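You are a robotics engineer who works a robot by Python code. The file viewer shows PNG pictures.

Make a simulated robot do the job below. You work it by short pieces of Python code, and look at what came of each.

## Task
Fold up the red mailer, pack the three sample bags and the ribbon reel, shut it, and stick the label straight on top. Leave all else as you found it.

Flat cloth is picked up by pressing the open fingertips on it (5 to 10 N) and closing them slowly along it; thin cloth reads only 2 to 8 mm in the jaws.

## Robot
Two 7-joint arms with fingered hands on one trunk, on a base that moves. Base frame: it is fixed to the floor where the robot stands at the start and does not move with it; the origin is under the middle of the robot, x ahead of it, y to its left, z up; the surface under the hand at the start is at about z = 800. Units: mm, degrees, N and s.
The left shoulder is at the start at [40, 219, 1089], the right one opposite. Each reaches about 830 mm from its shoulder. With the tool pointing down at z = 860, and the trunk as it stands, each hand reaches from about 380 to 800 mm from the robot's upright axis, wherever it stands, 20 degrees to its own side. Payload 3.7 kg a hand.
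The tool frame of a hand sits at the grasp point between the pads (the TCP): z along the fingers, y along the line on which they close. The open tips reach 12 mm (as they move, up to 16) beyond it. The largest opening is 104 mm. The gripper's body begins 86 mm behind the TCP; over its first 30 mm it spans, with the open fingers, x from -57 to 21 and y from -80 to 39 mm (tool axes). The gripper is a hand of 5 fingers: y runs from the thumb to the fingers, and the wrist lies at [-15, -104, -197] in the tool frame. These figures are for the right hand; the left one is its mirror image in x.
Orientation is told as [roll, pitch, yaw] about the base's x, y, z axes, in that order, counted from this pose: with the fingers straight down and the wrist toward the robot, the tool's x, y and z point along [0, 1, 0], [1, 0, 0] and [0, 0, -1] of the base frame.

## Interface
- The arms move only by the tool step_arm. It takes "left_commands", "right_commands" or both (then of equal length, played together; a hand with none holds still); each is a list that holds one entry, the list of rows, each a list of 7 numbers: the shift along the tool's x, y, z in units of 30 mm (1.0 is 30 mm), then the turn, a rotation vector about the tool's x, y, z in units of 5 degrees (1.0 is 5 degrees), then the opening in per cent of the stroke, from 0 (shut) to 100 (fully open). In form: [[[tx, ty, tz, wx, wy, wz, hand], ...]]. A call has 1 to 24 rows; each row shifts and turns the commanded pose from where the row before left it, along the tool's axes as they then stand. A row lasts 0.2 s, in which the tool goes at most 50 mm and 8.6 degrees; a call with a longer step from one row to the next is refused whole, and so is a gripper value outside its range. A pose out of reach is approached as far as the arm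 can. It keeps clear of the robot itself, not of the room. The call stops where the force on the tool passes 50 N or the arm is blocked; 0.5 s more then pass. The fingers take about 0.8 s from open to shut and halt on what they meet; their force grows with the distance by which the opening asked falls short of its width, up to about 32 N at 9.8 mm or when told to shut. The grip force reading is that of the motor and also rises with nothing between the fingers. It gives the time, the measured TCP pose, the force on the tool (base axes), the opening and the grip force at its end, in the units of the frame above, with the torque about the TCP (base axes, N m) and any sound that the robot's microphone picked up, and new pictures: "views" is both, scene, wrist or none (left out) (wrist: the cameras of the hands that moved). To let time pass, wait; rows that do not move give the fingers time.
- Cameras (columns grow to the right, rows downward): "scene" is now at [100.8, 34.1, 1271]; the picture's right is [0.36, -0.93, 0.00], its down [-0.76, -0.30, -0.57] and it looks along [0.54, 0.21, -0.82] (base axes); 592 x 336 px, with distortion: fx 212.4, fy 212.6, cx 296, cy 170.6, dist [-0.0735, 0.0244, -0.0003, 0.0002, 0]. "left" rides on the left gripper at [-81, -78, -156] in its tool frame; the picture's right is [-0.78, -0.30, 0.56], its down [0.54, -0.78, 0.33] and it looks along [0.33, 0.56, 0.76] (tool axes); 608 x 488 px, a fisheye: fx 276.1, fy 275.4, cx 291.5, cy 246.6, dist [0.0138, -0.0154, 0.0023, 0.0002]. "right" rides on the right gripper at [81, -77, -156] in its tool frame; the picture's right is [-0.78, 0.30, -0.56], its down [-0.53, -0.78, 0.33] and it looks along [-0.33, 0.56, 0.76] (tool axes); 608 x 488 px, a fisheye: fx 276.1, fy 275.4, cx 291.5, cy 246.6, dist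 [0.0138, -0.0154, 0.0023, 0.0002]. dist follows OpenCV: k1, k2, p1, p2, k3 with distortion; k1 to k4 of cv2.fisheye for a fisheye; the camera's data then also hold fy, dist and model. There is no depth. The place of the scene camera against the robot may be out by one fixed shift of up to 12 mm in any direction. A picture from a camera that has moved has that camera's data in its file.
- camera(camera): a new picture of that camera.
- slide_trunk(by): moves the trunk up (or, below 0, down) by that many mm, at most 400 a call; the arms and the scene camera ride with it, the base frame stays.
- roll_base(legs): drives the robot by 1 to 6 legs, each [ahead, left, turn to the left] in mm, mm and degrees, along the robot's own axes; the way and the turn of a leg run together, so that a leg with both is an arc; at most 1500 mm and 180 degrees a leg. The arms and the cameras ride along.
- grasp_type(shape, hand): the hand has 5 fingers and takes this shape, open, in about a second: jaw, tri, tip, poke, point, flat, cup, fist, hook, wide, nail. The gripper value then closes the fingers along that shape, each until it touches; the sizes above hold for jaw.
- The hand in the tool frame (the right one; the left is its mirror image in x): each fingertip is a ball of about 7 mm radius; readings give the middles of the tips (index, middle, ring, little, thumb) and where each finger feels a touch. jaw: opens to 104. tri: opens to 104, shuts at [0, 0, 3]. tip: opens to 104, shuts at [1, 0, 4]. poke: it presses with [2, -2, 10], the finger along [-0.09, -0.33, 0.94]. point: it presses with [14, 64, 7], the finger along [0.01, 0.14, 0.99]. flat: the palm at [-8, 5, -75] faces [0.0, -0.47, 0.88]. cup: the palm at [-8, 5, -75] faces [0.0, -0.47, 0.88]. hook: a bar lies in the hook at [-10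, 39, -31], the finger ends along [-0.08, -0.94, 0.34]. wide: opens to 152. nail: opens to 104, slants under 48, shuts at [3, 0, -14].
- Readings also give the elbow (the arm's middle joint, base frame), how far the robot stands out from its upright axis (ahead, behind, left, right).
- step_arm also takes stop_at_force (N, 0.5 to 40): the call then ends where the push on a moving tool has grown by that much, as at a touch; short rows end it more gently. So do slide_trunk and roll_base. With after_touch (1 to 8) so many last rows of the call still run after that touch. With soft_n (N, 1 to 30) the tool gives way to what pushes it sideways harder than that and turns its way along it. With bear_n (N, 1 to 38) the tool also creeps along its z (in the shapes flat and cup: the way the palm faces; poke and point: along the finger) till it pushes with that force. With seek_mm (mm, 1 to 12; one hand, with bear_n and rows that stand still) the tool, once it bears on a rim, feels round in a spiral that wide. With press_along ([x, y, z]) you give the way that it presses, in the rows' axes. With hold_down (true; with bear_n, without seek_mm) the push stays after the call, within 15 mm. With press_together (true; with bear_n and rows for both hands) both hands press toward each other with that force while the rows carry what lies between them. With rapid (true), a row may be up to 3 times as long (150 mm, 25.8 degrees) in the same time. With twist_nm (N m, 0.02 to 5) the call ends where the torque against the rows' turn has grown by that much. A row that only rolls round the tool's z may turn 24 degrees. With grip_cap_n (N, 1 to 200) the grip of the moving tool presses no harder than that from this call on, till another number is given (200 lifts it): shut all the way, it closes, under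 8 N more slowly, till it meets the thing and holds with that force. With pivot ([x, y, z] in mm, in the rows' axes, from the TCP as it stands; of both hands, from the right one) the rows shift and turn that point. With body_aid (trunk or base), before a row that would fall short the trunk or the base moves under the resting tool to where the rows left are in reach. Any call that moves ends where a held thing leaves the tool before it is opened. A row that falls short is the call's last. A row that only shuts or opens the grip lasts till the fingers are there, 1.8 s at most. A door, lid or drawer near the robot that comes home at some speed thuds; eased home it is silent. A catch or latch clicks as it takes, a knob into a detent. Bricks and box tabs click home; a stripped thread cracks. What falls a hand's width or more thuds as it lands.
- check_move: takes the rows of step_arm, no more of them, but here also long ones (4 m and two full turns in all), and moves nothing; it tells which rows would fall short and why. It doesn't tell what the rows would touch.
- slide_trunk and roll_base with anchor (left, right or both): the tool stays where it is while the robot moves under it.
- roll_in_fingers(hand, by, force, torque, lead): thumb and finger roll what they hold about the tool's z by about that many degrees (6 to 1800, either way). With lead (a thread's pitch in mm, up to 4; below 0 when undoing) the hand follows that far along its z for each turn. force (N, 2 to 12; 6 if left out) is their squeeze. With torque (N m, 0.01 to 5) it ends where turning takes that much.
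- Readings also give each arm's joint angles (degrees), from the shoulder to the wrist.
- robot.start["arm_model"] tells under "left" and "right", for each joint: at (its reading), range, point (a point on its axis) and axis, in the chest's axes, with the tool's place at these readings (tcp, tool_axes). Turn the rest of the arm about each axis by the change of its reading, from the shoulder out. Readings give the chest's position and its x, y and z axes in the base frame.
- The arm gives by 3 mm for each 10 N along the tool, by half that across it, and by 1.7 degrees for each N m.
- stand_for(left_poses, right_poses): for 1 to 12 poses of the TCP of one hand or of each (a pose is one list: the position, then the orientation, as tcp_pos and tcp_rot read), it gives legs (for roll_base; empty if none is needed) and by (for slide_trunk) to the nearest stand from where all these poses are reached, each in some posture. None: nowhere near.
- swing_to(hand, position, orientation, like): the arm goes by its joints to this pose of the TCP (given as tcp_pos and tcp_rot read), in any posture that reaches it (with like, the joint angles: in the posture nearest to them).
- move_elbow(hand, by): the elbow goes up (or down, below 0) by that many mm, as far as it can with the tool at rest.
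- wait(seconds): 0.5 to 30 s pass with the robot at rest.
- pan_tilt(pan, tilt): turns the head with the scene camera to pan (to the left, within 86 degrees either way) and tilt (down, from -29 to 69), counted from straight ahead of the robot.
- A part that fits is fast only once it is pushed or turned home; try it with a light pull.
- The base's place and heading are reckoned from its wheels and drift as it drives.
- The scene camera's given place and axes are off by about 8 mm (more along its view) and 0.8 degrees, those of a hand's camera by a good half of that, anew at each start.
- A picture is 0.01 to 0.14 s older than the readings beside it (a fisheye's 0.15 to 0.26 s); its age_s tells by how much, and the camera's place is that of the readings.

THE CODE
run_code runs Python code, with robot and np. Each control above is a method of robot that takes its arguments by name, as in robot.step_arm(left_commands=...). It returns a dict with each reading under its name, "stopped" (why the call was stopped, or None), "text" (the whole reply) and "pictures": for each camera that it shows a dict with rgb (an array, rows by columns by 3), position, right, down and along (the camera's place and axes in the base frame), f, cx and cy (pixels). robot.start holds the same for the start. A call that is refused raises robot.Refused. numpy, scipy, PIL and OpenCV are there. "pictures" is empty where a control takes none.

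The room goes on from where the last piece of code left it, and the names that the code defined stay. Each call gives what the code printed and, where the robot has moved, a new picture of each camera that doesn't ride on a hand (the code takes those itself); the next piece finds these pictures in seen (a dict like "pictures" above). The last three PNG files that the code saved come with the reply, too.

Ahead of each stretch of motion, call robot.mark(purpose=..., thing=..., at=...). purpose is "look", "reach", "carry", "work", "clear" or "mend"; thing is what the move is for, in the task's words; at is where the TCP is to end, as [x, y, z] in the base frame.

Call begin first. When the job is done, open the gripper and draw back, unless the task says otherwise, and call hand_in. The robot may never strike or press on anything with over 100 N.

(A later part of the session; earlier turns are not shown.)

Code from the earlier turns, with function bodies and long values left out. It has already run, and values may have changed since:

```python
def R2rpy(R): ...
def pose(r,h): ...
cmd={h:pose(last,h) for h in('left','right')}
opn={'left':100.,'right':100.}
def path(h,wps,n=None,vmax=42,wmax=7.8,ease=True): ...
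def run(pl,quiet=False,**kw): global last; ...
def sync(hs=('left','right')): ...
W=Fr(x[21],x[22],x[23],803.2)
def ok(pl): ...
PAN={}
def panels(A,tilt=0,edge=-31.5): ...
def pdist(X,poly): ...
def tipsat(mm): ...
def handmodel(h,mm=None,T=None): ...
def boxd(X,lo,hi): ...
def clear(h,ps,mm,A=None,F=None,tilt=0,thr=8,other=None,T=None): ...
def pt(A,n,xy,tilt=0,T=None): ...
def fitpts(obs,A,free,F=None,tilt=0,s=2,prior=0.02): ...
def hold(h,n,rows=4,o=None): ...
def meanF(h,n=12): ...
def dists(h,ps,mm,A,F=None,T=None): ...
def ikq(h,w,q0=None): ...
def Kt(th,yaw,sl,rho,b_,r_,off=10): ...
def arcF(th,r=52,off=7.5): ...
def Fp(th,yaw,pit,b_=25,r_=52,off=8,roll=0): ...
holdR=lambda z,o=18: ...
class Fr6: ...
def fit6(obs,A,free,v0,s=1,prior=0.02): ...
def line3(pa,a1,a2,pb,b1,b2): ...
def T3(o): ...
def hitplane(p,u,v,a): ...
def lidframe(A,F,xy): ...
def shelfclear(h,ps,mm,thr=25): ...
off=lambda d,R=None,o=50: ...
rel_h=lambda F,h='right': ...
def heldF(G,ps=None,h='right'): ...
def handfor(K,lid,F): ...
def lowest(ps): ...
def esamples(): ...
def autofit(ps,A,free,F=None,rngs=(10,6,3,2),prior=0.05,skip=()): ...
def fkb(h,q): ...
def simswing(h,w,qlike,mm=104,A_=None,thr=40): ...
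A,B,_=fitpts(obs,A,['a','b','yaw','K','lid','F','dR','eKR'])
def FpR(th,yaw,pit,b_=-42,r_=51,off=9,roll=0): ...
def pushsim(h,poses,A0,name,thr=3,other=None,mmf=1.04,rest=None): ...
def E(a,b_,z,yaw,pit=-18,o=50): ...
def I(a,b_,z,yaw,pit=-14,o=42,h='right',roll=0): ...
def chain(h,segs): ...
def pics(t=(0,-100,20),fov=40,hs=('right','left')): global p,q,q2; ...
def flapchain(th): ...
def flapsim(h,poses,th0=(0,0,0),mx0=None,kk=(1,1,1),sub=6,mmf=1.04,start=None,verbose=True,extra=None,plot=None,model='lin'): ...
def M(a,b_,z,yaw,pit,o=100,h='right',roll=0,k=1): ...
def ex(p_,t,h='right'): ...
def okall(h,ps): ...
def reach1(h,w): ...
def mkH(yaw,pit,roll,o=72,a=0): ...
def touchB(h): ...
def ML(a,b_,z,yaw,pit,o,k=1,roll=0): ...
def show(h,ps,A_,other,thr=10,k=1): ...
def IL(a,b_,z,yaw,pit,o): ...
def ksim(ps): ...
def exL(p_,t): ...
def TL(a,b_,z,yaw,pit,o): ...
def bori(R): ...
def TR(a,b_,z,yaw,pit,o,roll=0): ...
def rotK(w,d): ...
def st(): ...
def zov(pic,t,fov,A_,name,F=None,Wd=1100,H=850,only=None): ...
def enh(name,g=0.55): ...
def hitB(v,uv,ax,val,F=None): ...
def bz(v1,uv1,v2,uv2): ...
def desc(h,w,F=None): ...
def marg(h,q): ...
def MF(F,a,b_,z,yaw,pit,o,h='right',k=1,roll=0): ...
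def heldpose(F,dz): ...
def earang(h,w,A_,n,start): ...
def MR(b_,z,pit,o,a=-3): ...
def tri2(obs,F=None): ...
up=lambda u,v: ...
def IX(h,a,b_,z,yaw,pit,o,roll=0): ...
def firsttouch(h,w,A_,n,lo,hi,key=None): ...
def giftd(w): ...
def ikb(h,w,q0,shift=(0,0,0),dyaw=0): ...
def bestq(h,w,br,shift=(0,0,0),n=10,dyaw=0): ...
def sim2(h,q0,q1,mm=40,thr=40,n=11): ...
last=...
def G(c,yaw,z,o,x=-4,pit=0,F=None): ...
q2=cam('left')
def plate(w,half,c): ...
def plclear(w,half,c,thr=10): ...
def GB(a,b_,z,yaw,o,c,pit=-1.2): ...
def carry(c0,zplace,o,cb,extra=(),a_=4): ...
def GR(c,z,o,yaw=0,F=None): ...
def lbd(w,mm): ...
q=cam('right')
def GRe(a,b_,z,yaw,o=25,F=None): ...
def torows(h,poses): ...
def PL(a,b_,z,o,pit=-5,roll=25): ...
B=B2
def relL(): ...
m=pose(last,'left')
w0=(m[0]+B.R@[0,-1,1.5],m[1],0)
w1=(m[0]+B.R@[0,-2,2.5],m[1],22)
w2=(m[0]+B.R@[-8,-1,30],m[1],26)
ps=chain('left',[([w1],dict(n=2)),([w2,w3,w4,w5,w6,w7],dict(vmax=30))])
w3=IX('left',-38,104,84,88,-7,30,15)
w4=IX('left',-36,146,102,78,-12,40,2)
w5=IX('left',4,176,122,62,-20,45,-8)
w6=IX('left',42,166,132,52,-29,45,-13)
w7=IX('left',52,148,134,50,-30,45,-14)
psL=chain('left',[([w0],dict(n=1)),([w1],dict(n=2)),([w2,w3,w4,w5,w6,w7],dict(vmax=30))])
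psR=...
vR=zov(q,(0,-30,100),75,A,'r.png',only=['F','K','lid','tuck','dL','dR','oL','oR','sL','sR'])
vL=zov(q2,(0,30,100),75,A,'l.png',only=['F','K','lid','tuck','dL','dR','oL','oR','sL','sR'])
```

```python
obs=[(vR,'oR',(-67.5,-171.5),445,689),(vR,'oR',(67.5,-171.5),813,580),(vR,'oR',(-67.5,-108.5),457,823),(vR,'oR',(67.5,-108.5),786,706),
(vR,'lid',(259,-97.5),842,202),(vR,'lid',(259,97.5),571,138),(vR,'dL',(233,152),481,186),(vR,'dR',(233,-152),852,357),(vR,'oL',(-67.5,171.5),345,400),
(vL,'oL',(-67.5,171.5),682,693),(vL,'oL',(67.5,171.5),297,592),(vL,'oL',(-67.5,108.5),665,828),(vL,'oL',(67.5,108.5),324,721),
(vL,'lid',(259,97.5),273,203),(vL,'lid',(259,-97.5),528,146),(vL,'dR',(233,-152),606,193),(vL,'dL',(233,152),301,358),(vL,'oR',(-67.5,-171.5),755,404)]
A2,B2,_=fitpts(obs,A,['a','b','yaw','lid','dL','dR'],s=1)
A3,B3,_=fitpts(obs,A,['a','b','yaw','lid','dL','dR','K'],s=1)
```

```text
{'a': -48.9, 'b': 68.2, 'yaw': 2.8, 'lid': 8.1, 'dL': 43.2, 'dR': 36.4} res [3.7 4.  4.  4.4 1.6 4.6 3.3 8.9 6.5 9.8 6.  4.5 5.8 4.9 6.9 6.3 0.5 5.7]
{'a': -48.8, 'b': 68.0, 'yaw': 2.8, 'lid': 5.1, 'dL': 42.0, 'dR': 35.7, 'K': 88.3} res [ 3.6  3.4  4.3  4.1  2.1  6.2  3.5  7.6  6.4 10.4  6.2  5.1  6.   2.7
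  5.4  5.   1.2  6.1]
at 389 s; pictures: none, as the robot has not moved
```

```python
B=B2;A=A2
def FP(h,L,d,u,w,yaw=50,pit=-38,roll=-14,o=45,extra=0):
    l=np.radians(L);dd=np.radians(d)
    ww=w*np.sin(dd)-7.8*np.cos(dd);bb=97.5+w*np.cos(dd)+7.8*np.sin(dd)-extra
    return IX(h,71-u*np.sin(l)-ww*np.cos(l),bb,63+u*np.cos(l)-ww*np.sin(l),yaw,pit,o,roll)
for h,n_ in (('left','dL'),('right','dR')):
    for pit in (-30,-38,-45):
        for L,d,w in ((4,40,41),(4,93,34),(58,93,34)):
            wv=FP(h,L,d,83,w,pit=pit);A_=dict(A,lid=L+4,dL=d,dR=d)
            qq=ikq(h,wv,np.array(last[h+'_joint angles']))
            print(h,pit,L,d,desc(h,wv),firsttouch(h,wv,A_,n_,0,110),'|',clear(h,wv,47,A_,thr=8),'|',qq if not isinstance(qq,np.ndarray) else np.round(qq))
```

```text
left -30 4 40 idx [ 45. 134. 144.] mid [ 58. 142. 140.] thb [ 15. 178. 113.] ori [-14. -30. -50.] o 45 (np.float64(39.5), 'idx', array([ 45., 134., 144.])) | dL:idx 0 | (array([ 50.97972988,  55.13375656, -62.29597627,  73.26182368,
       141.47858272, -42.75240803, -70.23669929]), np.float64(0.001904049331628429), np.float64(0.0008620381561210317))
left -30 4 93 idx [ 31. 104. 143.] mid [ 45. 112. 139.] thb [  1. 147. 112.] ori [-14. -30. -50.] o 45 (np.float64(95.0), 'idx', array([ 35., 104., 162.])) | dL:idx -1 | (array([ 50.63926898,  55.77979846, -64.48918101,  80.23561102,
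       139.52539264, -36.36787387, -66.82427318]), np.float64(0.0034308594306478113), np.float64(0.0017006944344111971))
left -30 58 93 idx [-18. 104.  78.] mid [ -4. 112.  73.] thb [-47. 147.  46.] ori [-14. -30. -50.] o 45 (np.float64(100.0), 'idx', array([-14., 104.,  97.])) | lid:idx 2, oL:mid 4, sL:mid 4, iL:mid 7, dL:idx -2 | (array([ 37.3388526 ,  56.97854431, -60.52630149,  84.06811159,
       144.28254959, -31.99205866, -78.54261393]), np.float64(0.0039666060283205015), np.float64(0.0018373581165350061))
left -38 4 40 idx [ 45. 134. 144.] mid [ 59. 142. 140.] thb [ 18. 174. 106.] ori [-14. -38. -50.] o 45 (np.float64(39.5), 'idx', array([ 45., 134., 144.])) | dL:idx 0 | (array([ 43.42746181,  52.85091231, -54.26300371,  70.43890586,
       149.14302791, -44.85405337, -82.28672329]), np.float64(0.0017417959223180427), np.float64(0.0010868162413939404))
left -38 4 93 idx [ 31. 104. 143.] mid [ 45. 112. 139.] thb [  5. 144. 105.] ori [-14. -38. -50.] o 45 (np.float64(92.5), 'idx', array([ 31., 104., 143.])) | dL:idx 0 | (array([ 41.75181303,  53.38449183, -55.12865614,  77.63842626,
       147.78750783, -38.40172929, -80.32366773]), np.float64(0.0028075397241181335), np.float64(0.0014118077678043901))
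left -38 58 93 idx [-18. 104.  78.] mid [ -4. 112.  74.] thb [-44. 144.  39.] ori [-14. -38. -50.] o 45 (np.float64(92.5), 'idx', array([-18., 104.,  78.])) | lid:idx 6, oL:mid 4, sL:mid 4, iL:mid 7, dL:idx 0 | (array([ 28.1456351 ,  53.00093403, -49.76832698,  80.01554609,
       151.32804036, -36.95850593, -91.72249934]), np.float64(0.004568208175867223), np.float64(0.002583673582229465))
left -45 4 40 idx [ 45. 134. 144.] mid [ 59. 142. 141.] thb [ 22. 170. 100.] ori [-14. -45. -50.] o 45 (np.float64(39.5), 'idx', array([ 45., 134., 144.])) | dL:idx 0 | (array([ 38.09145611,  49.58675641, -47.6423494 ,  66.74994239,
       154.27632805, -48.66717461, -91.49307422]), np.float64(0.0023136421326826256), np.float64(0.00176852050994665))
left -45 4 93 idx [ 31. 104. 143.] mid [ 45. 111. 140.] thb [  8. 140.  99.] ori [-14. -45. -50.] o 45 (np.float64(92.5), 'idx', array([ 31., 104., 143.])) | dL:idx 0 | (array([ 35.34517845,  49.86439541, -47.39714445,  74.20900737,
       153.06281175, -42.30150062, -90.39124353]), np.float64(0.0032080172649391033), np.float64(0.0020370708387574513))
left -45 58 93 idx [-18. 104.  78.] mid [ -3. 111.  74.] thb [-41. 140.  34.] ori [-14. -45. -50.] o 45 (np.float64(92.5), 'idx', array([-18., 104.,  78.])) | oL:mid 5, sL:mid 5, iL:mid 7, dL:idx 0 | (array([  22.87288788,   48.49241842,  -42.50878765,   75.30825342,
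        155.56099332,  -42.96936832, -100.96737995]), np.float64(0.0048365470128633355), np.float64(0.0029835799318327374))
right -30 4 40 idx [  45. -134.  144.] mid [  58. -142.  140.] thb [  15. -178.  113.] ori [ 14. -30.  50.] o 45 (np.float64(39.5), 'idx', array([  45., -134.,  144.])) | dR:idx 0 | (array([ 60.93485801,  37.97617801, -74.00500702,  71.28786171,
       134.77043689, -34.8144147 , -62.05483363]), np.float64(0.0005029426678177433), np.float64(0.0002784520548927157))
right -30 4 93 idx [  31. -104.  143.] mid [  45. -112.  139.] thb [   1. -147.  112.] ori [ 14. -30.  50.] o 45 (np.float64(95.0), 'idx', array([  35., -104.,  162.])) | dR:idx -1 | (array([ 61.74603174,  37.76028802, -77.62596294,  76.85600941,
       132.39951816, -28.65749513, -57.62082355]), np.float64(0.0023471683433379993), np.float64(0.0013389875163492776))
right -30 58 93 idx [ -18. -104.   78.] mid [  -4. -112.   73.] thb [ -47. -147.   46.] ori [ 14. -30.  50.] o 45 (np.float64(100.0), 'idx', array([ -14., -104.,   97.])) | lid:idx 2, oR:mid 4, sR:mid 4, iR:mid 7, dR:idx -2 | (array([ 50.60208497,  40.22277732, -75.23638048,  81.72296352,
       133.14992603, -23.94348787, -66.08809835]), np.float64(0.0024170940629096426), np.float64(0.001120935819996979))
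right -38 4 40 idx [  45. -134.  144.] mid [  59. -142.  140.] thb [  18. -174.  106.] ori [ 14. -38.  50.] o 45 (np.float64(39.5), 'idx', array([  45., -134.,  144.])) | dR:idx 0 | (array([ 52.70717569,  36.40951623, -64.29204294,  69.13723124,
       140.55980608, -36.77002314, -74.95527605]), np.float64(0.0016499102995503265), np.float64(0.0013011179090384633))
right -38 4 93 idx [  31. -104.  143.] mid [  45. -112.  139.] thb [   5. -144.  105.] ori [ 14. -38.  50.] o 45 (np.float64(92.5), 'idx', array([  31., -104.,  143.])) | dR:idx 0 | (array([ 52.11089723,  36.24056887, -66.44206573,  74.88863941,
       138.17594309, -30.78680645, -71.74122491]), np.float64(0.0010936860760602117), np.float64(0.0009756843666359872))
right -38 58 93 idx [ -18. -104.   78.] mid [  -4. -112.   74.] thb [ -44. -144.   39.] ori [ 14. -38.  50.] o 45 (np.float64(92.5), 'idx', array([ -18., -104.,   78.])) | lid:idx 6, oR:mid 4, sR:mid 4, iR:mid 7, dR:idx 0 | (array([ 39.88370506,  37.32494662, -62.07874966,  78.29150053,
       139.14877318, -28.96900785, -81.42996864]), np.float64(0.0026365944317414524), np.float64(0.002161807081766324))
right -45 4 40 idx [  45. -134.  144.] mid [  59. -142.  141.] thb [  22. -170.  100.] ori [ 14. -45.  50.] o 45 (np.float64(39.5), 'idx', array([  45., -134.,  144.])) | dR:idx 0 | (array([ 46.61952972,  33.61684422, -56.31478524,  65.82792449,
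       145.16656209, -40.49633962, -85.67336743]), np.float64(0.003184726746577217), np.float64(0.002372959103336594))
right -45 4 93 idx [  31. -104.  143.] mid [  45. -111.  140.] thb [   8. -140.   99.] ori [ 14. -45.  50.] o 45 (np.float64(92.5), 'idx', array([  31., -104.,  143.])) | dR:idx 0 | (array([ 44.89622931,  33.28105693, -57.26736945,  71.79208145,
       142.78287733, -34.74425452, -83.43198961]), np.float64(0.00250854940889564), np.float64(0.002206244557343287))
right -45 58 93 idx [ -18. -104.   78.] mid [  -3. -111.   74.] thb [ -41. -140.   34.] ori [ 14. -45.  50.] o 45 (np.float64(92.5), 'idx', array([ -18., -104.,   78.])) | oR:mid 5, sR:mid 5, iR:mid 7, dR:idx 0 | (array([ 33.17894036,  33.42066646, -52.96045249,  73.92664338,
       143.94502273, -34.99700011, -93.32904356]), np.float64(0.0036949595140676242), np.float64(0.0031491185334735737))
at 389 s; pictures: none, as the robot has not moved
```

```python
am=robot.start['arm_model']['left']
try: print([j['range'] for j in am['joints']])
except Exception as e: print(am)
for yaw in (50,58,65):
  for pit in (-36,-42):
    for roll in (-14,-5,5):
        h='left';L,d,w=58,93,34
        wv=FP(h,L,d,83,w,yaw,pit,roll);A_=dict(A,lid=L+4,dL=d,dR=d)
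        qq=ikq(h,wv,np.array(last[h+'_joint angles']))[0]
        N_,X,r=handmodel(h,47);Xb=B.inv(wv[0]+X@wv[1].T);gap=Xb[:,1]-r-96.6
        oth={n:round(min(g for nn,g,x in zip(N_,gap,Xb) if nn==n)) for n in ('idx','idxP','mid','ring')}
        kn=sorted([round(g,1) for nn,g in zip(N_,gap) if nn=='idx'])[:4]
        print(yaw,pit,roll,desc(h,wv)[:62],oth,[float(k) for k in kn],np.round(qq))
```

```text
{'at': [12.24, 61.97, 22.44, 114.64, 64.85, -96.0, 11.83], 'range': [[-66.0, 170.0], [-23.0, 147.0], [-147.0, 147.0], [2.0, 144.0], [-164.0, 164.0], [-115.0, 115.0], [-172.0, 172.0]], 'point': [[38.9, 147.9, 1.0], [38.9, 216.4, 1.2], [48.4, 300.5, -42.3], [87.2, 500.3, -133.3], [162.9, 498.5, -74.5], [305.0, 457.4, 58.8], [338.1, 457.6, 14.9]], 'axis': [[0.0, -1.0, -0.0025], [0.977, -0.0005, 0.2131], [-0.1001, -0.8838, 0.457], [0.5468, -0.4326, -0.7168], [-0.7138, 0.2065, -0.6692], [-0.1636, -0.9783, -0.1273], [-0.6027, -0.0031, 0.798]], 'slides': [False, False, False, False, False, False, False], 'tcp': [409.7, 443.2, -138.4], 'tool_axes': [[0.0001, 1.0, 0.0039], [1.0, -0.0001, 0.0011], [0.0011, 0.0039, -1.0]]}
50 -36 -14 idx [-18. 104.  78.] mid [ -4. 112.  74.] thb [-45. 145.  41.] {'idx': 0, 'idxP': 7, 'mid': 8, 'ring': 19} [0.0, 0.3, 0.5, 0.6] [ 30.  54. -52.  81. 150. -35. -89.]
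50 -36 -5 idx [-18. 104.  78.] mid [ -4. 113.  76.] thb [-45. 145.  42.] {'idx': -1, 'idxP': 4, 'mid': 9, 'ring': 21} [-1.0, -0.6, -0.4, -0.2] [ 25.  56. -49.  90. 146. -23. -90.]
50 -36 5 idx [-18. 104.  78.] mid [ -5. 115.  78.] thb [-46. 146.  43.] {'idx': -3, 'idxP': 0, 'mid': 9, 'ring': 22} [-2.7, -2.3, -2.1, -1.5] [ 19.  57. -46.  98. 137. -10. -90.]
50 -42 -14 idx [-18. 104.  78.] mid [ -3. 111.  74.] thb [-42. 142.  36.] {'idx': 0, 'idxP': 10, 'mid': 8, 'ring': 19} [0.1, 0.8, 1.6, 2.0] [ 25.  50. -45.  77. 154. -40. -97.]
50 -42 -5 idx [-18. 104.  78.] mid [ -4. 113.  76.] thb [-43. 142.  37.] {'idx': 0, 'idxP': 7, 'mid': 10, 'ring': 22} [0.1, 0.4, 0.6, 0.7] [  17.   51.  -39.   86.  149.  -29. -100.]
50 -42 5 idx [-18. 104.  78.] mid [ -5. 115.  78.] thb [-43. 143.  37.] {'idx': -1, 'idxP': 3, 'mid': 10, 'ring': 24} [-1.2, -0.8, -0.5, -0.2] [   9.   49.  -32.   94.  140.  -18. -100.]
58 -36 -14 idx [-18. 104.  78.] mid [ -3. 110.  74.] thb [-39. 148.  41.] {'idx': 0, 'idxP': 7, 'mid': 6, 'ring': 15} [0.0, 0.1, 0.2, 0.3] [ 36.  51. -55.  72. 149. -48. -90.]
58 -36 -5 idx [-18. 104.  78.] mid [ -3. 111.  76.] thb [-39. 149.  42.] {'idx': -1, 'idxP': 4, 'mid': 7, 'ring': 17} [-1.0, -0.6, -0.4, -0.2] [ 31.  54. -52.  82. 147. -36. -93.]
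58 -36 5 idx [-18. 104.  78.] mid [ -4. 113.  78.] thb [-39. 149.  43.] {'idx': -3, 'idxP': 1, 'mid': 7, 'ring': 19} [-2.5, -2.1, -1.6, -1.4] [ 24.  56. -47.  91. 142. -23. -96.]
58 -42 -14 idx [-18. 104.  78.] mid [ -2. 109.  74.] thb [-37. 145.  36.] {'idx': 0, 'idxP': 10, 'mid': 6, 'ring': 15} [0.0, 0.8, 1.5, 1.8] [ 32.  48. -50.  68. 153. -52. -98.]
58 -42 -5 idx [-18. 104.  78.] mid [ -3. 111.  76.] thb [-37. 145.  37.] {'idx': 0, 'idxP': 8, 'mid': 8, 'ring': 18} [0.0, 0.4, 0.7, 0.7] [  25.   51.  -45.   78.  152.  -40. -102.]
58 -42 5 idx [-18. 104.  78.] mid [ -4. 113.  78.] thb [-37. 146.  37.] {'idx': -1, 'idxP': 4, 'mid': 9, 'ring': 21} [-0.8, -0.4, -0.3, -0.1] [  16.   51.  -37.   87.  147.  -29. -105.]
65 -36 -14 idx [-18. 104.  78.] mid [ -2. 108.  74.] thb [-33. 150.  41.] {'idx': 0, 'idxP': 7, 'mid': 4, 'ring': 12} [-0.2, 0.0, 0.1, 0.1] [ 41.  47. -58.  63. 148. -59. -92.]
65 -36 -5 idx [-18. 104.  78.] mid [ -2. 109.  76.] thb [-33. 151.  42.] {'idx': -1, 'idxP': 4, 'mid': 5, 'ring': 14} [-1.1, -0.7, -0.5, -0.2] [ 36.  52. -55.  74. 147. -46. -95.]
65 -36 5 idx [-18. 104.  78.] mid [ -3. 111.  78.] thb [-34. 151.  43.] {'idx': -2, 'idxP': 2, 'mid': 5, 'ring': 15} [-2.3, -1.9, -1.3, -1.2] [ 29.  55. -50.  84. 145. -33. -99.]
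65 -42 -14 idx [-18. 104.  78.] mid [ -2. 107.  74.] thb [-32. 147.  36.] {'idx': 0, 'idxP': 10, 'mid': 4, 'ring': 11} [0.0, 0.7, 1.3, 1.6] [ 38.  45. -54.  58. 152. -63. -98.]
65 -42 -5 idx [-18. 104.  78.] mid [ -2. 109.  76.] thb [-32. 147.  37.] {'idx': 0, 'idxP': 8, 'mid': 6, 'ring': 14} [0.0, 0.4, 0.7, 0.8] [  32.   49.  -50.   70.  151.  -51. -102.]
65 -42 5 idx [-18. 104.  78.] mid [ -3. 111.  78.] thb [-32. 148.  37.] {'idx': -1, 'idxP': 5, 'mid': 7, 'ring': 18} [-0.5, -0.1, -0.1, -0.0] [  23.   51.  -43.   80.  149.  -39. -107.]
at 389 s; pictures: none, as the robot has not moved
```

```python
sync()
pl={}
for h in ('left','right'):
    wps=[FP(h,4,33,81,41.5,pit=-34),FP(h,4,45,83,40,pit=-37,extra=0.3),FP(h,4,60,83,38,pit=-39,extra=1),FP(h,4,76,83,36,pit=-41,extra=1.5),FP(h,4,92,83,34,pit=-42,extra=2)]
    pl[h]=path(h,wps,n=11,vmax=8,wmax=8)
    print([np.round(B.inv(x[0]+x[1]@(tipsat(45*1.04)[0]*([-1,1,1] if h=='left' else 1)))).tolist() for x in pl[h]])
if ok(pl):
    robot.mark(purpose='work',thing='dust flaps of the mailer',at=[float(v) for v in pl['right'][-1][0]])
    run(pl)
    st();pics((0,0,70),50)
```

```text
[[54.0, 147.0, 134.0], [53.0, 143.0, 139.0], [51.0, 139.0, 142.0], [47.0, 135.0, 143.0], [42.0, 131.0, 144.0], [39.0, 126.0, 144.0], [36.0, 121.0, 144.0], [33.0, 116.0, 144.0], [32.0, 111.0, 143.0], [31.0, 105.0, 143.0], [31.0, 102.0, 143.0]]
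[[51.0, -143.0, 137.0], [50.0, -138.0, 142.0], [48.0, -135.0, 143.0], [43.0, -132.0, 144.0], [40.0, -128.0, 144.0], [37.0, -124.0, 144.0], [35.0, -119.0, 144.0], [33.0, -114.0, 143.0], [32.0, -110.0, 143.0], [31.0, -104.0, 143.0], [31.0, -102.0, 143.0]]
left W [-35.7 191.8 124.6] err [-1.3 -1.7 -0.1] 0.4 F [-0.1  1.   0.2] open 46.5 grip 0.1
right W [-21.9 -55.8 124.4] err [ 0.3 -0.7 -0.3] 0.3 F [ 0.9 -0.8 -1.2] open 47.4 grip 0.0
time: 391.7 | left_touch: [[-13.0, 29.9, 5.8], -, -, -, -] | left joints allow a turn about the tool's z of: [120.0, -40.0] | right joints allow a turn about the tool's z of: [60.0, -80.0]
left [[29.3, 99.8, 143.0], [43.8, 108.4, 140.2], [57.6, 118.8, 140.8], [67.9, 133.1, 148.4], [4.6, 138.4, 101.3]] [[23.8, 95.4, 142.6], None, None, None, None] F [-0.   1.   0.2] T [-0.02  0.01  0.02]
right [[30.9, -102.6, 142.7], [45.9, -110.3, 140.3], [58.5, -121.2, 140.3], [69.4, -135.3, 147.7], [6.6, -140.8, 101.7]] [] F [ 0.9 -0.8 -1.2] T [-0.02  0.02  0.03]
at 392 s; pictures: scene, z.png, r.png, l.png
```

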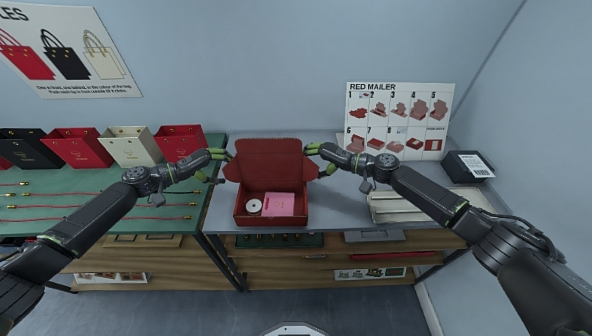

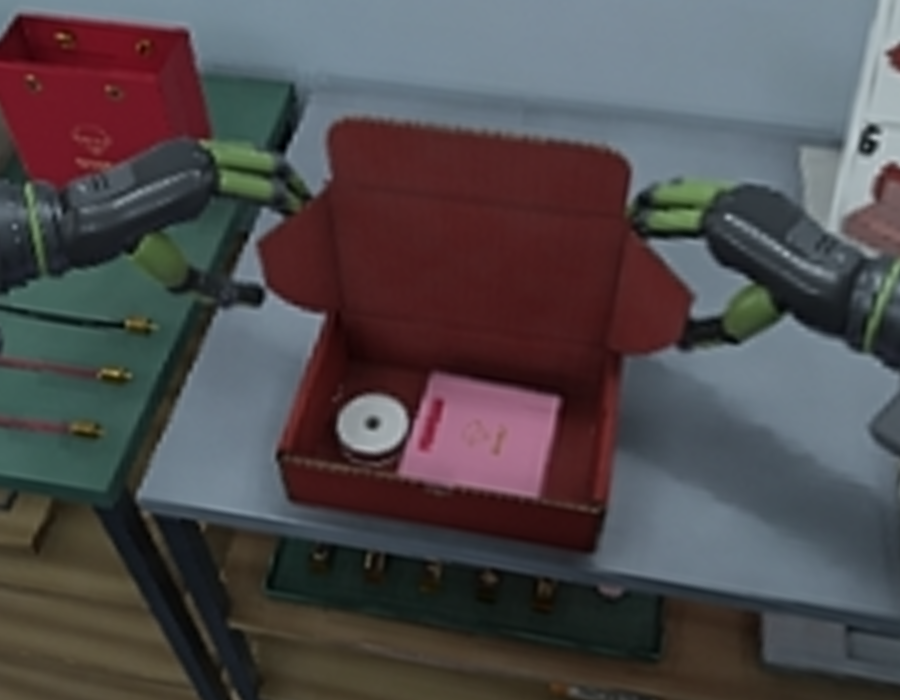

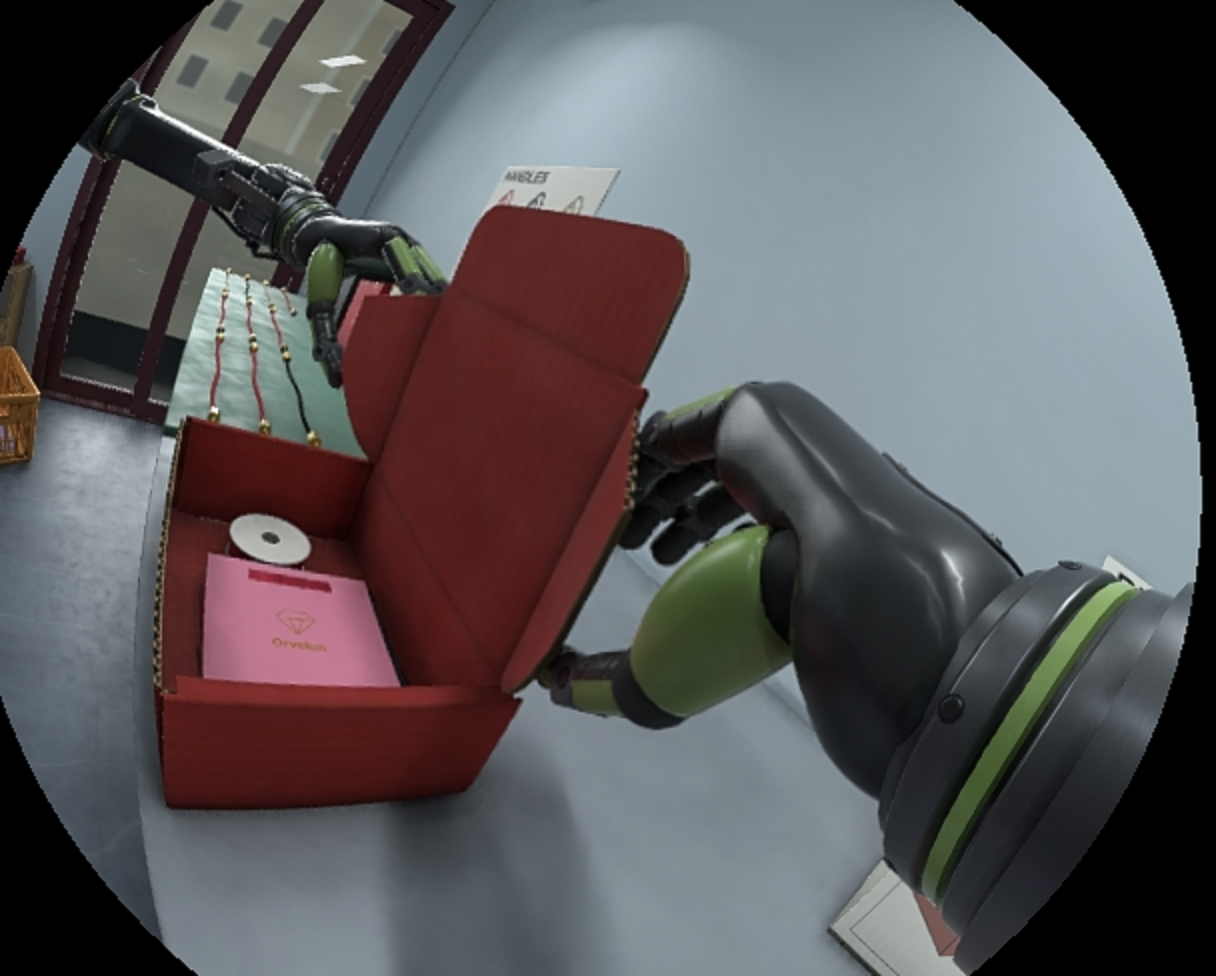

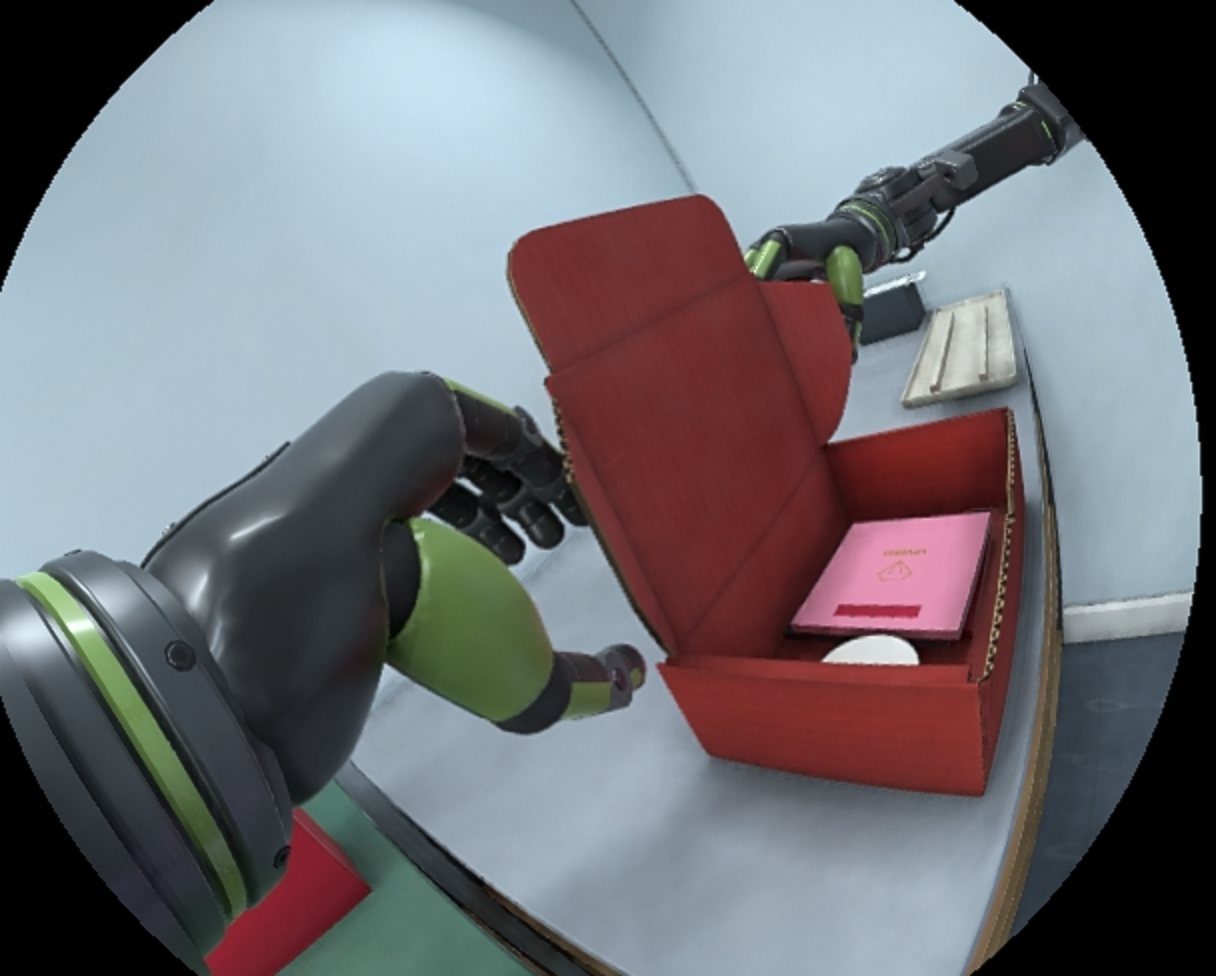

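```python
def up(u,v): return (u,v)
obs=[(q,'oR',(-67.5,-171.5),163,700),(q,'oR',(67.5,-171.5),522,700),(q,'oR',(-67.5,-108.5),168,807),(q,'oR',(67.5,-108.5),466,790),
(q,'lid',(259,-97.5),648,390),(q,'dL',(233,152),365,296),(q,'oL',(-67.5,171.5),186,417),(q,'dR',(233,-152),629,505),
(q2,'oL',(-67.5,171.5),978,685),(q2,'oL',(67.5,171.5),657,667),(q2,'oL',(-67.5,108.5),982,795),(q2,'oL',(67.5,108.5),710,757),
(q2,'lid',(259,97.5),546,380),(q2,'dR',(233,-152),831,283),(q2,'dL',(233,152),569,478),(q2,'oR',(-67.5,-171.5),1008,407)]
A2,B2,_=fitpts(obs,A,['a','b','yaw','lid','dL','dR'],s=2,prior=0.002)
Bold=B;B=B2;A=A2
vR=zov(q,(0,-30,100),85,A,'r.png',only=['F','K','lid','tuck','dL','dR','oL','oR','sL','sR'])
vL=zov(q2,(0,30,100),85,A,'l.png',only=['F','K','lid','tuck','dL','dR','oL','oR','sL','sR'])
st()
print(np.round([W.inv(B.p([x,y,0])) for x,y in ((-66.5,108.5),(-66.5,-108.5))],1))
```

```text
{'a': -84.1, 'b': 55.5, 'yaw': -0.4, 'lid': 8.8, 'dL': 42.4, 'dR': 36.8} res [1.3 1.1 1.6 0.5 1.9 0.2 1.4 7.3 0.7 1.4 1.  1.5 2.6 2.9 7.2 2. ]
left [[58.9, 114.2, 143.0], [72.9, 123.6, 140.2], [86.1, 134.7, 140.8], [95.6, 149.6, 148.4], [32.1, 151.4, 101.3]] [[53.6, 109.5, 142.6], None, None, None, None] F [-0.1  1.   0.2] T [-0.02  0.01  0.02]
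right [[71.6, -87.8, 142.7], [87.0, -94.7, 140.3], [100.2, -104.8, 140.3], [111.9, -118.3, 147.7], [49.5, -127.3, 101.7]] [] F [ 0.9 -0.8 -1.2] T [-0.02  0.02  0.03]
[[-149.9  164.4    0. ]
 [-151.3  -52.6    0. ]]
at 392 s; pictures: r.png, l.png
```

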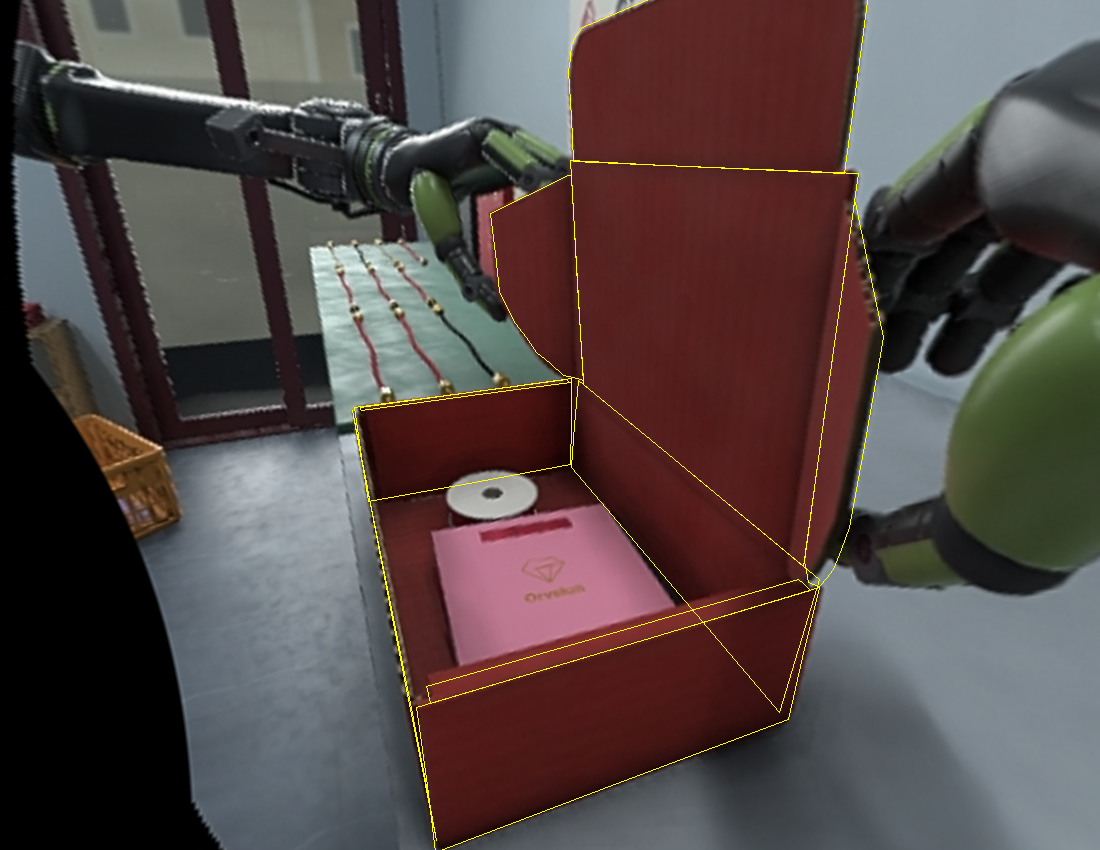

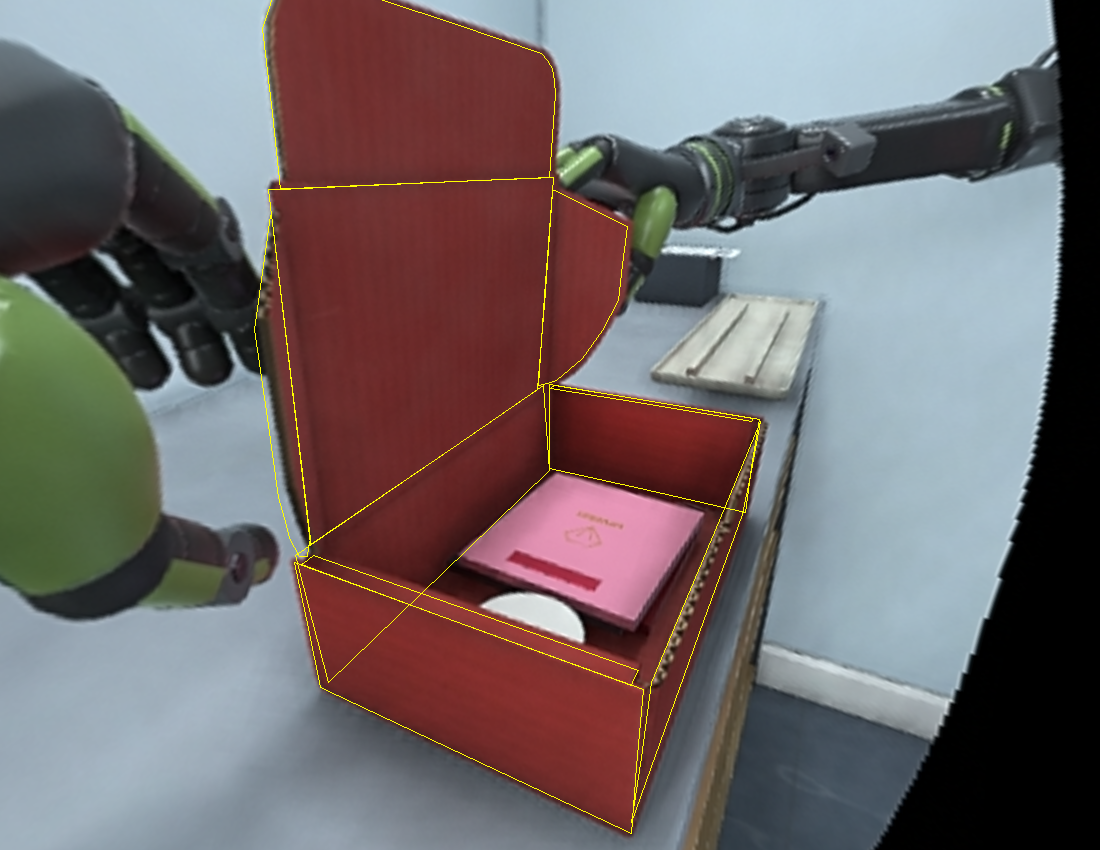

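```python
for mm in (20,47,75,104,152):
    N_,X,r=handmodel('right',mm)
    print('--',mm)
    for n in ('idxP','idx','thb','thbP','thbB'):
        ii=[i for i,k in enumerate(N_) if k==n]
        if ii: print(n,[np.round(X[i]).tolist()+[round(float(r[i]),1)] for i in (ii[0],ii[len(ii)//3],ii[2*len(ii)//3],ii[-1])])
print(sorted(set(N_)))
for n in sorted(set(N_)):
    ii=[i for i,k in enumerate(N_) if k==n];print(n,len(ii),np.round(X[ii].min(0)),np.round(X[ii].max(0)),np.round(r[ii].max()))
```

```text
-- 20
idxP [[10.0, 35.0, -76.0, 10.0], [9.0, 37.0, -58.0, 9.6], [8.0, 38.0, -40.0, 9.2], [8.0, 39.0, -31.0, 9.0]]
idx [[8.0, 39.0, -31.0, 8.5], [7.0, 32.0, -15.0, 8.1], [6.0, 25.0, -6.0, 7.3], [6.0, 17.0, 4.0, 6.8]]
thb [[2.0, -35.0, -41.0, 11.0], [1.0, -30.0, -26.0, 9.7], [1.0, -24.0, -12.0, 8.3], [0.0, -18.0, 3.0, 7.0]]
thbP [[3.0, -28.0, -64.0, 18.0], [3.0, -30.0, -56.0, 15.7], [2.0, -33.0, -49.0, 13.3], [2.0, -35.0, -41.0, 11.0]]
-- 47
idxP [[10.0, 35.0, -76.0, 10.0], [9.0, 40.0, -59.0, 9.6], [8.0, 46.0, -42.0, 9.2], [8.0, 48.0, -33.0, 9.0]]
idx [[8.0, 48.0, -33.0, 8.5], [7.0, 43.0, -17.0, 8.1], [6.0, 38.0, -7.0, 7.3], [6.0, 30.0, 4.0, 6.8]]
thb [[2.0, -42.0, -44.0, 11.0], [1.0, -38.0, -28.0, 9.7], [1.0, -35.0, -12.0, 8.3], [0.0, -31.0, 3.0, 7.0]]
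thbP [[3.0, -31.0, -65.0, 18.0], [3.0, -35.0, -58.0, 15.7], [2.0, -38.0, -51.0, 13.3], [2.0, -42.0, -44.0, 11.0]]
-- 75
idxP [[10.0, 35.0, -76.0, 10.0], [9.0, 43.0, -60.0, 9.6], [8.0, 51.0, -44.0, 9.2], [8.0, 55.0, -36.0, 9.0]]
idx [[8.0, 55.0, -36.0, 8.5], [7.0, 53.0, -19.0, 8.1], [6.0, 50.0, -8.0, 7.3], [6.0, 44.0, 3.0, 6.8]]
thb [[2.0, -46.0, -46.0, 11.0], [1.0, -46.0, -30.0, 9.7], [1.0, -45.0, -14.0, 8.3], [0.0, -45.0, 2.0, 7.0]]
thbP [[3.0, -34.0, -66.0, 18.0], [3.0, -38.0, -59.0, 15.7], [2.0, -42.0, -52.0, 13.3], [2.0, -46.0, -46.0, 11.0]]
-- 104
idxP [[10.0, 35.0, -76.0, 10.0], [9.0, 45.0, -61.0, 9.6], [8.0, 55.0, -45.0, 9.2], [8.0, 60.0, -38.0, 9.0]]
idx [[8.0, 60.0, -38.0, 8.5], [7.0, 61.0, -21.0, 8.1], [7.0, 60.0, -9.0, 7.3], [6.0, 58.0, 3.0, 6.8]]
thb [[2.0, -46.0, -45.0, 11.0], [1.0, -51.0, -29.0, 9.7], [1.0, -55.0, -14.0, 8.3], [0.0, -59.0, 2.0, 7.0]]
thbP [[3.0, -34.0, -66.0, 18.0], [3.0, -38.0, -59.0, 15.7], [2.0, -42.0, -52.0, 13.3], [2.0, -46.0, -45.0, 11.0]]
-- 152
idxP [[10.0, 35.0, -76.0, 10.0], [9.0, 50.0, -67.0, 9.6], [8.0, 66.0, -57.0, 9.2], [8.0, 73.0, -52.0, 9.0]]
idx [[8.0, 73.0, -52.0, 8.5], [7.0, 80.0, -37.0, 8.1], [7.0, 83.0, -26.0, 7.3], [6.0, 84.0, -13.0, 6.8]]
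thb [[3.0, -60.0, -57.0, 11.0], [3.0, -68.0, -42.0, 9.7], [2.0, -75.0, -28.0, 8.3], [2.0, -83.0, -14.0, 7.0]]
thbP [[3.0, -41.0, -72.0, 18.0], [3.0, -47.0, -67.0, 15.7], [3.0, -54.0, -62.0, 13.3], [3.0, -60.0, -57.0, 11.0]]
['cam', 'idx', 'idxP', 'lit', 'litP', 'mid', 'midP', 'palm', 'ring', 'ringP', 'thb', 'thbP', 'then', 'wrist']
cam 5 [  10.  -85. -170.] [  85.  -84. -168.] 27.0
idx 9 [  6.  73. -52.] [  8.  84. -13.] 8.0
idxP 6 [  8.  35. -76.] [ 10.  73. -52.] 10.0
lit 9 [-45.  64. -68.] [-45.  74. -33.] 8.0
litP 6 [-46.  28. -84.] [-45.  64. -68.] 10.0
mid 9 [-11.  74. -53.] [-10.  81. -12.] 8.0
midP 6 [-10.  35. -76.] [-10.  74. -53.] 10.0
palm 24 [ -42.  -50. -125.] [  8.  33. -80.] 18.0
ring 9 [-28.  70. -53.] [-28.  79. -14.] 8.0
ringP 6 [-29.  33. -78.] [-28.  70. -53.] 10.0
thb 7 [  2. -83. -57.] [  3. -60. -14.] 11.0
thbP 4 [  3. -60. -72.] [  3. -41. -57.] 18.0
then 3 [  3. -41. -90.] [  4. -20. -72.] 20.0
wrist 4 [ -15. -104. -197.] [ -15.  -62. -140.] 46.0
at 392 s; pictures: none, as the robot has not moved
```

```python
from scipy.optimize import brentq
def gapto(h,w,A_,n):
    N_,X,r=handmodel(h,w[2]*1.04);Xb=B.inv(w[0]+X@w[1].T);poly=panels(A_)[0][n];d=pdist(Xb,poly)-0.8-r;i=d.argmin();return d[i],N_[i],Xb[i]
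def EP(h,d,yaw,pit,roll,o,back=19,z=136,gap=0,L=4.5):
    n='dL' if h=='left' else 'dR';A_=dict(A,lid=L+4,dL=d,dR=d)
    ea=71-85*np.sin(np.radians(L))-54.5*np.sin(np.radians(d));eb=97.5+54.5*np.cos(np.radians(d))
    b_=eb+40
    while gapto(h,IX(h,ea+back,b_,z,yaw,pit,o,roll),A_,n)[0]>gap and b_>80: b_-=0.25
    return IX(h,ea+back,b_,z,yaw,pit,o,roll),A_
for h in ('left','right'):
  for d,yaw,pit,roll,o in ((38,8,-60,0,72),(50,8,-60,0,72),(62,10,-60,0,72),(76,14,-58,-3,70),(92,24,-55,-8,65)):
    w,A_=EP(h,d,yaw,pit,roll,o);g=gapto(h,w,A_,'dL' if h=='left' else 'dR')
    qq=ikq(h,w,np.array(last[h+'_joint angles']))
    print(h,d,desc(h,w),g[1],np.round(g[2]),'|',clear(h,w,o*1.04,A_,thr=12),'|',np.round(qq[0]),round(qq[1],1))
```

```text
left 38 idx [ 50. 148. 136.] mid [ 53. 164. 136.] thb [  6. 160.  60.] ori [ -0. -60.  -8.] o 72 idx [ 30. 149. 159.] | dL:idx -0 | [  -8.    8.    1.  102.  122.   -8. -113.] 0.0
left 50 idx [ 42. 140. 136.] mid [ 45. 157. 136.] thb [ -2. 152.  60.] ori [ -0. -60.  -8.] o 72 idx [ 22. 141. 159.] | dL:idx -0 | [  -9.    7.    1.  103.  121.   -7. -114.] 0.0
left 62 idx [ 35. 130. 136.] mid [ 39. 146. 136.] thb [ -8. 144.  60.] ori [ -0. -60. -10.] o 72 idx [ 16. 132. 159.] | dL:idx -0 | [ -10.    8.    0.  104.  122.   -8. -114.] 0.0
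left 76 idx [ 30. 115. 136.] mid [ 36. 130. 135.] thb [-13. 132.  63.] ori [ -3. -58. -14.] o 70 idx [ 13. 119. 160.] | dL:idx -0 | [  -9.   18.   -6.  105.  124.   -6. -105.] 0.0
left 92 idx [ 29. 104. 136.] mid [ 38. 118. 134.] thb [-12. 128.  69.] ori [ -8. -55. -24.] o 65 idx [ 29. 104. 136.] | dL:idx -0 | [ -3.  32. -13. 101. 134. -13. -99.] 0.0
right 38 idx [  50. -148.  136.] mid [  53. -164.  136.] thb [   6. -160.   60.] ori [ -0. -60.   8.] o 72 idx [  30. -149.  159.] | dR:idx -0 | [ 11.  26. -47. 100. 102.  39. -78.] 0.0
right 50 idx [  42. -140.  136.] mid [  45. -157.  136.] thb [  -2. -152.   60.] ori [ -0. -60.   8.] o 72 idx [  22. -141.  159.] | dR:idx -0 | [ 10.  25. -48. 101. 101.  39. -79.] 0.0
right 62 idx [  35. -130.  136.] mid [  39. -146.  136.] thb [  -8. -144.   60.] ori [  0. -60.  10.] o 72 idx [  16. -132.  159.] | dR:idx -0 | [ 10.  26. -48. 101. 101.  38. -78.] 0.0
right 76 idx [  30. -115.  136.] mid [  36. -130.  135.] thb [ -13. -132.   63.] ori [  3. -58.  14.] o 70 idx [  13. -119.  160.] | dR:idx -0 | [ 10.  27. -47. 103. 104.  30. -79.] 0.0
right 92 idx [  29. -104.  136.] mid [  38. -118.  134.] thb [ -12. -128.   69.] ori [  8. -55.  24.] o 65 idx [  29. -104.  136.] | dR:idx -0 | [  7.  26. -34. 102. 122.   4. -92.] 0.0
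at 392 s; pictures: none, as the robot has not moved
```

```python
sync()
YW={'left':16,'right':10};D0={'left':43,'right':37}
pl={}
for h in ('left','right'):
    we,_=EP(h,D0[h],YW[h],-58,0,72,back=20,z=132,gap=6)
    if h=='left': wps=[IX(h,65,136,141,47,-44,48,-13),IX(h,60,155,136,33,-51,60,-7),we]
    else: wps=[IX(h,76,122,141,50,-44,48,-13),IX(h,68,156,136,33,-51,60,-7),we]
    pl[h]=path(h,wps,n=11,vmax=25)
    for w in pl[h]: print(h,desc(h,w),'|',clear(h,w,w[2]*1.04,A,thr=12), giftd(w) if h=='left' else '')
print(ok(pl))
```

```text
left idx [ 62. 123. 142.] mid [ 76. 132. 139.] thb [ 35. 160. 100.] ori [-13. -43. -47.] o 46 | dL:idx 8 106
left idx [ 65. 137. 141.] mid [ 79. 145. 137.] thb [ 38. 174.  95.] ori [-13. -44. -47.] o 48 |  97
left idx [ 66. 143. 139.] mid [ 79. 153. 136.] thb [ 36. 180.  90.] ori [-11. -46. -43.] o 51 |  97
left idx [ 64. 149. 138.] mid [ 77. 160. 135.] thb [ 31. 184.  85.] ori [-10. -48. -40.] o 54 |  100
left idx [ 62. 153. 137.] mid [ 74. 165. 135.] thb [ 26. 186.  80.] ori [ -8. -49. -36.] o 58 |  103
left idx [ 60. 155. 136.] mid [ 70. 168. 134.] thb [ 22. 186.  76.] ori [ -7. -51. -32.] o 61 |  108
left idx [ 57. 156. 135.] mid [ 67. 170. 133.] thb [ 18. 184.  71.] ori [ -5. -53. -29.] o 63 |  113
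left idx [ 55. 155. 134.] mid [ 64. 170. 133.] thb [ 13. 181.  67.] ori [ -3. -54. -25.] o 66 |  119
left idx [ 52. 154. 133.] mid [ 59. 169. 132.] thb [  9. 177.  63.] ori [ -2. -56. -21.] o 68 |  126
left idx [ 49. 150. 132.] mid [ 55. 166. 132.] thb [  5. 171.  59.] ori [ -1. -57. -18.] o 71 | dL:idx 9 135
left idx [ 47. 148. 132.] mid [ 53. 164. 132.] thb [  3. 167.  57.] ori [  0. -58. -16.] o 72 | dL:idx 6 139
right idx [ 74. -99. 143.] mid [  88. -106.  139.] thb [  51. -138.  100.] ori [ 14. -43.  52.] o 46 | lid:idx 2, dR:idx 2 
right idx [  76. -119.  141.] mid [  90. -127.  138.] thb [  51. -158.   96.] ori [ 13. -44.  50.] o 48 |  
right idx [  76. -132.  140.] mid [  90. -141.  137.] thb [  48. -170.   92.] ori [ 11. -45.  46.] o 51 |  
right idx [  74. -144.  138.] mid [  86. -155.  136.] thb [  42. -180.   86.] ori [ 10. -47.  42.] o 54 |  
right idx [  70. -153.  137.] mid [  82. -165.  135.] thb [  35. -186.   81.] ori [  8. -49.  37.] o 57 |  
right idx [  68. -156.  136.] mid [  78. -169.  134.] thb [  30. -187.   76.] ori [  7. -51.  32.] o 61 |  
right idx [  65. -157.  134.] mid [  74. -171.  133.] thb [  24. -185.   71.] ori [  5. -53.  27.] o 63 |  
right idx [  62. -158.  133.] mid [  70. -173.  132.] thb [  19. -182.   67.] ori [  3. -54.  22.] o 66 |  
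right idx [  58. -157.  133.] mid [  64. -173.  132.] thb [  13. -178.   63.] ori [  2. -56.  17.] o 68 |  
right idx [  54. -156.  132.] mid [  58. -172.  132.] thb [   8. -172.   59.] ori [  1. -57.  12.] o 71 | dR:idx 9 
right idx [  52. -154.  132.] mid [  55. -170.  132.] thb [   5. -168.   57.] ori [  0. -58.  10.] o 72 | dR:idx 6 
True
at 392 s; pictures: scene
```

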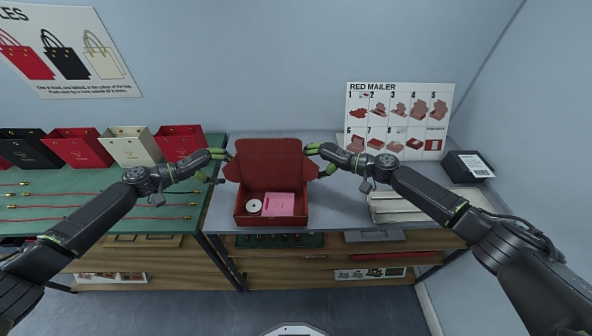

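```python
h='right';we,_=EP(h,D0[h],YW[h],-58,0,72,back=20,z=132,gap=6)
pl[h]=path(h,[IX(h,77,97,142,52,-42.5,46,-14),IX(h,78,124,141,50,-44,48,-13),IX(h,68,156,136,33,-51,60,-7),we],n=11,vmax=25)
print([clear(h,w,w[2]*1.04,A,thr=8) for w in pl[h]])
if ok(pl):
    robot.mark(purpose='mend',thing='dust flaps of the mailer',at=[float(v) for v in pl['right'][-1][0]])
    run(pl)
    st();print(last['left_joint angles'],last['right_joint angles']);pics((0,0,70),50)
```

```text
['lid:idx 5, dR:thb 4', '', '', '', '', '', '', '', '', '', 'dR:idx 6']
left W [-59.7 216.9  99.4] err [-0.3  0.4  2.8] 0.5 F [ 0.1  0.7 -0.6] open 73.4 grip 0.0
right W [ -57.3 -109.6   95.7] err [ 1.1 -0.6 -0.9] 0.3 F [0.6 0.6 0.8] open 73.3 grip 0.1
time: 394.4 | left joints allow a turn about the tool's z of: [300.0, -60.0] | right joints allow a turn about the tool's z of: [10.0, -120.0]
left [[48.6, 149.0, 134.6], [52.1, 164.6, 135.2], [55.3, 182.2, 136.3], [46.3, 199.2, 142.9], [2.9, 166.7, 59.3]] [] F [ 0.1  0.7 -0.6] T [ 0.01 -0.05  0.  ]
right [[53.2, -153.8, 130.3], [55.9, -171.1, 131.3], [56.7, -187.2, 133.9], [46.1, -204.6, 138.7], [7.8, -168.3, 56.2]] [] F [0.6 0.6 0.8] T [-0.01  0.01 -0.01]
[-6.4, 20.3, -3.9, 100.5, 130.7, -8.5, -110.1] [-4.3, 1.9, -12.9, 100.4, 109.8, 2.3, -109.2]
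at 394 s; pictures: scene, z.png, r.png, l.png
```

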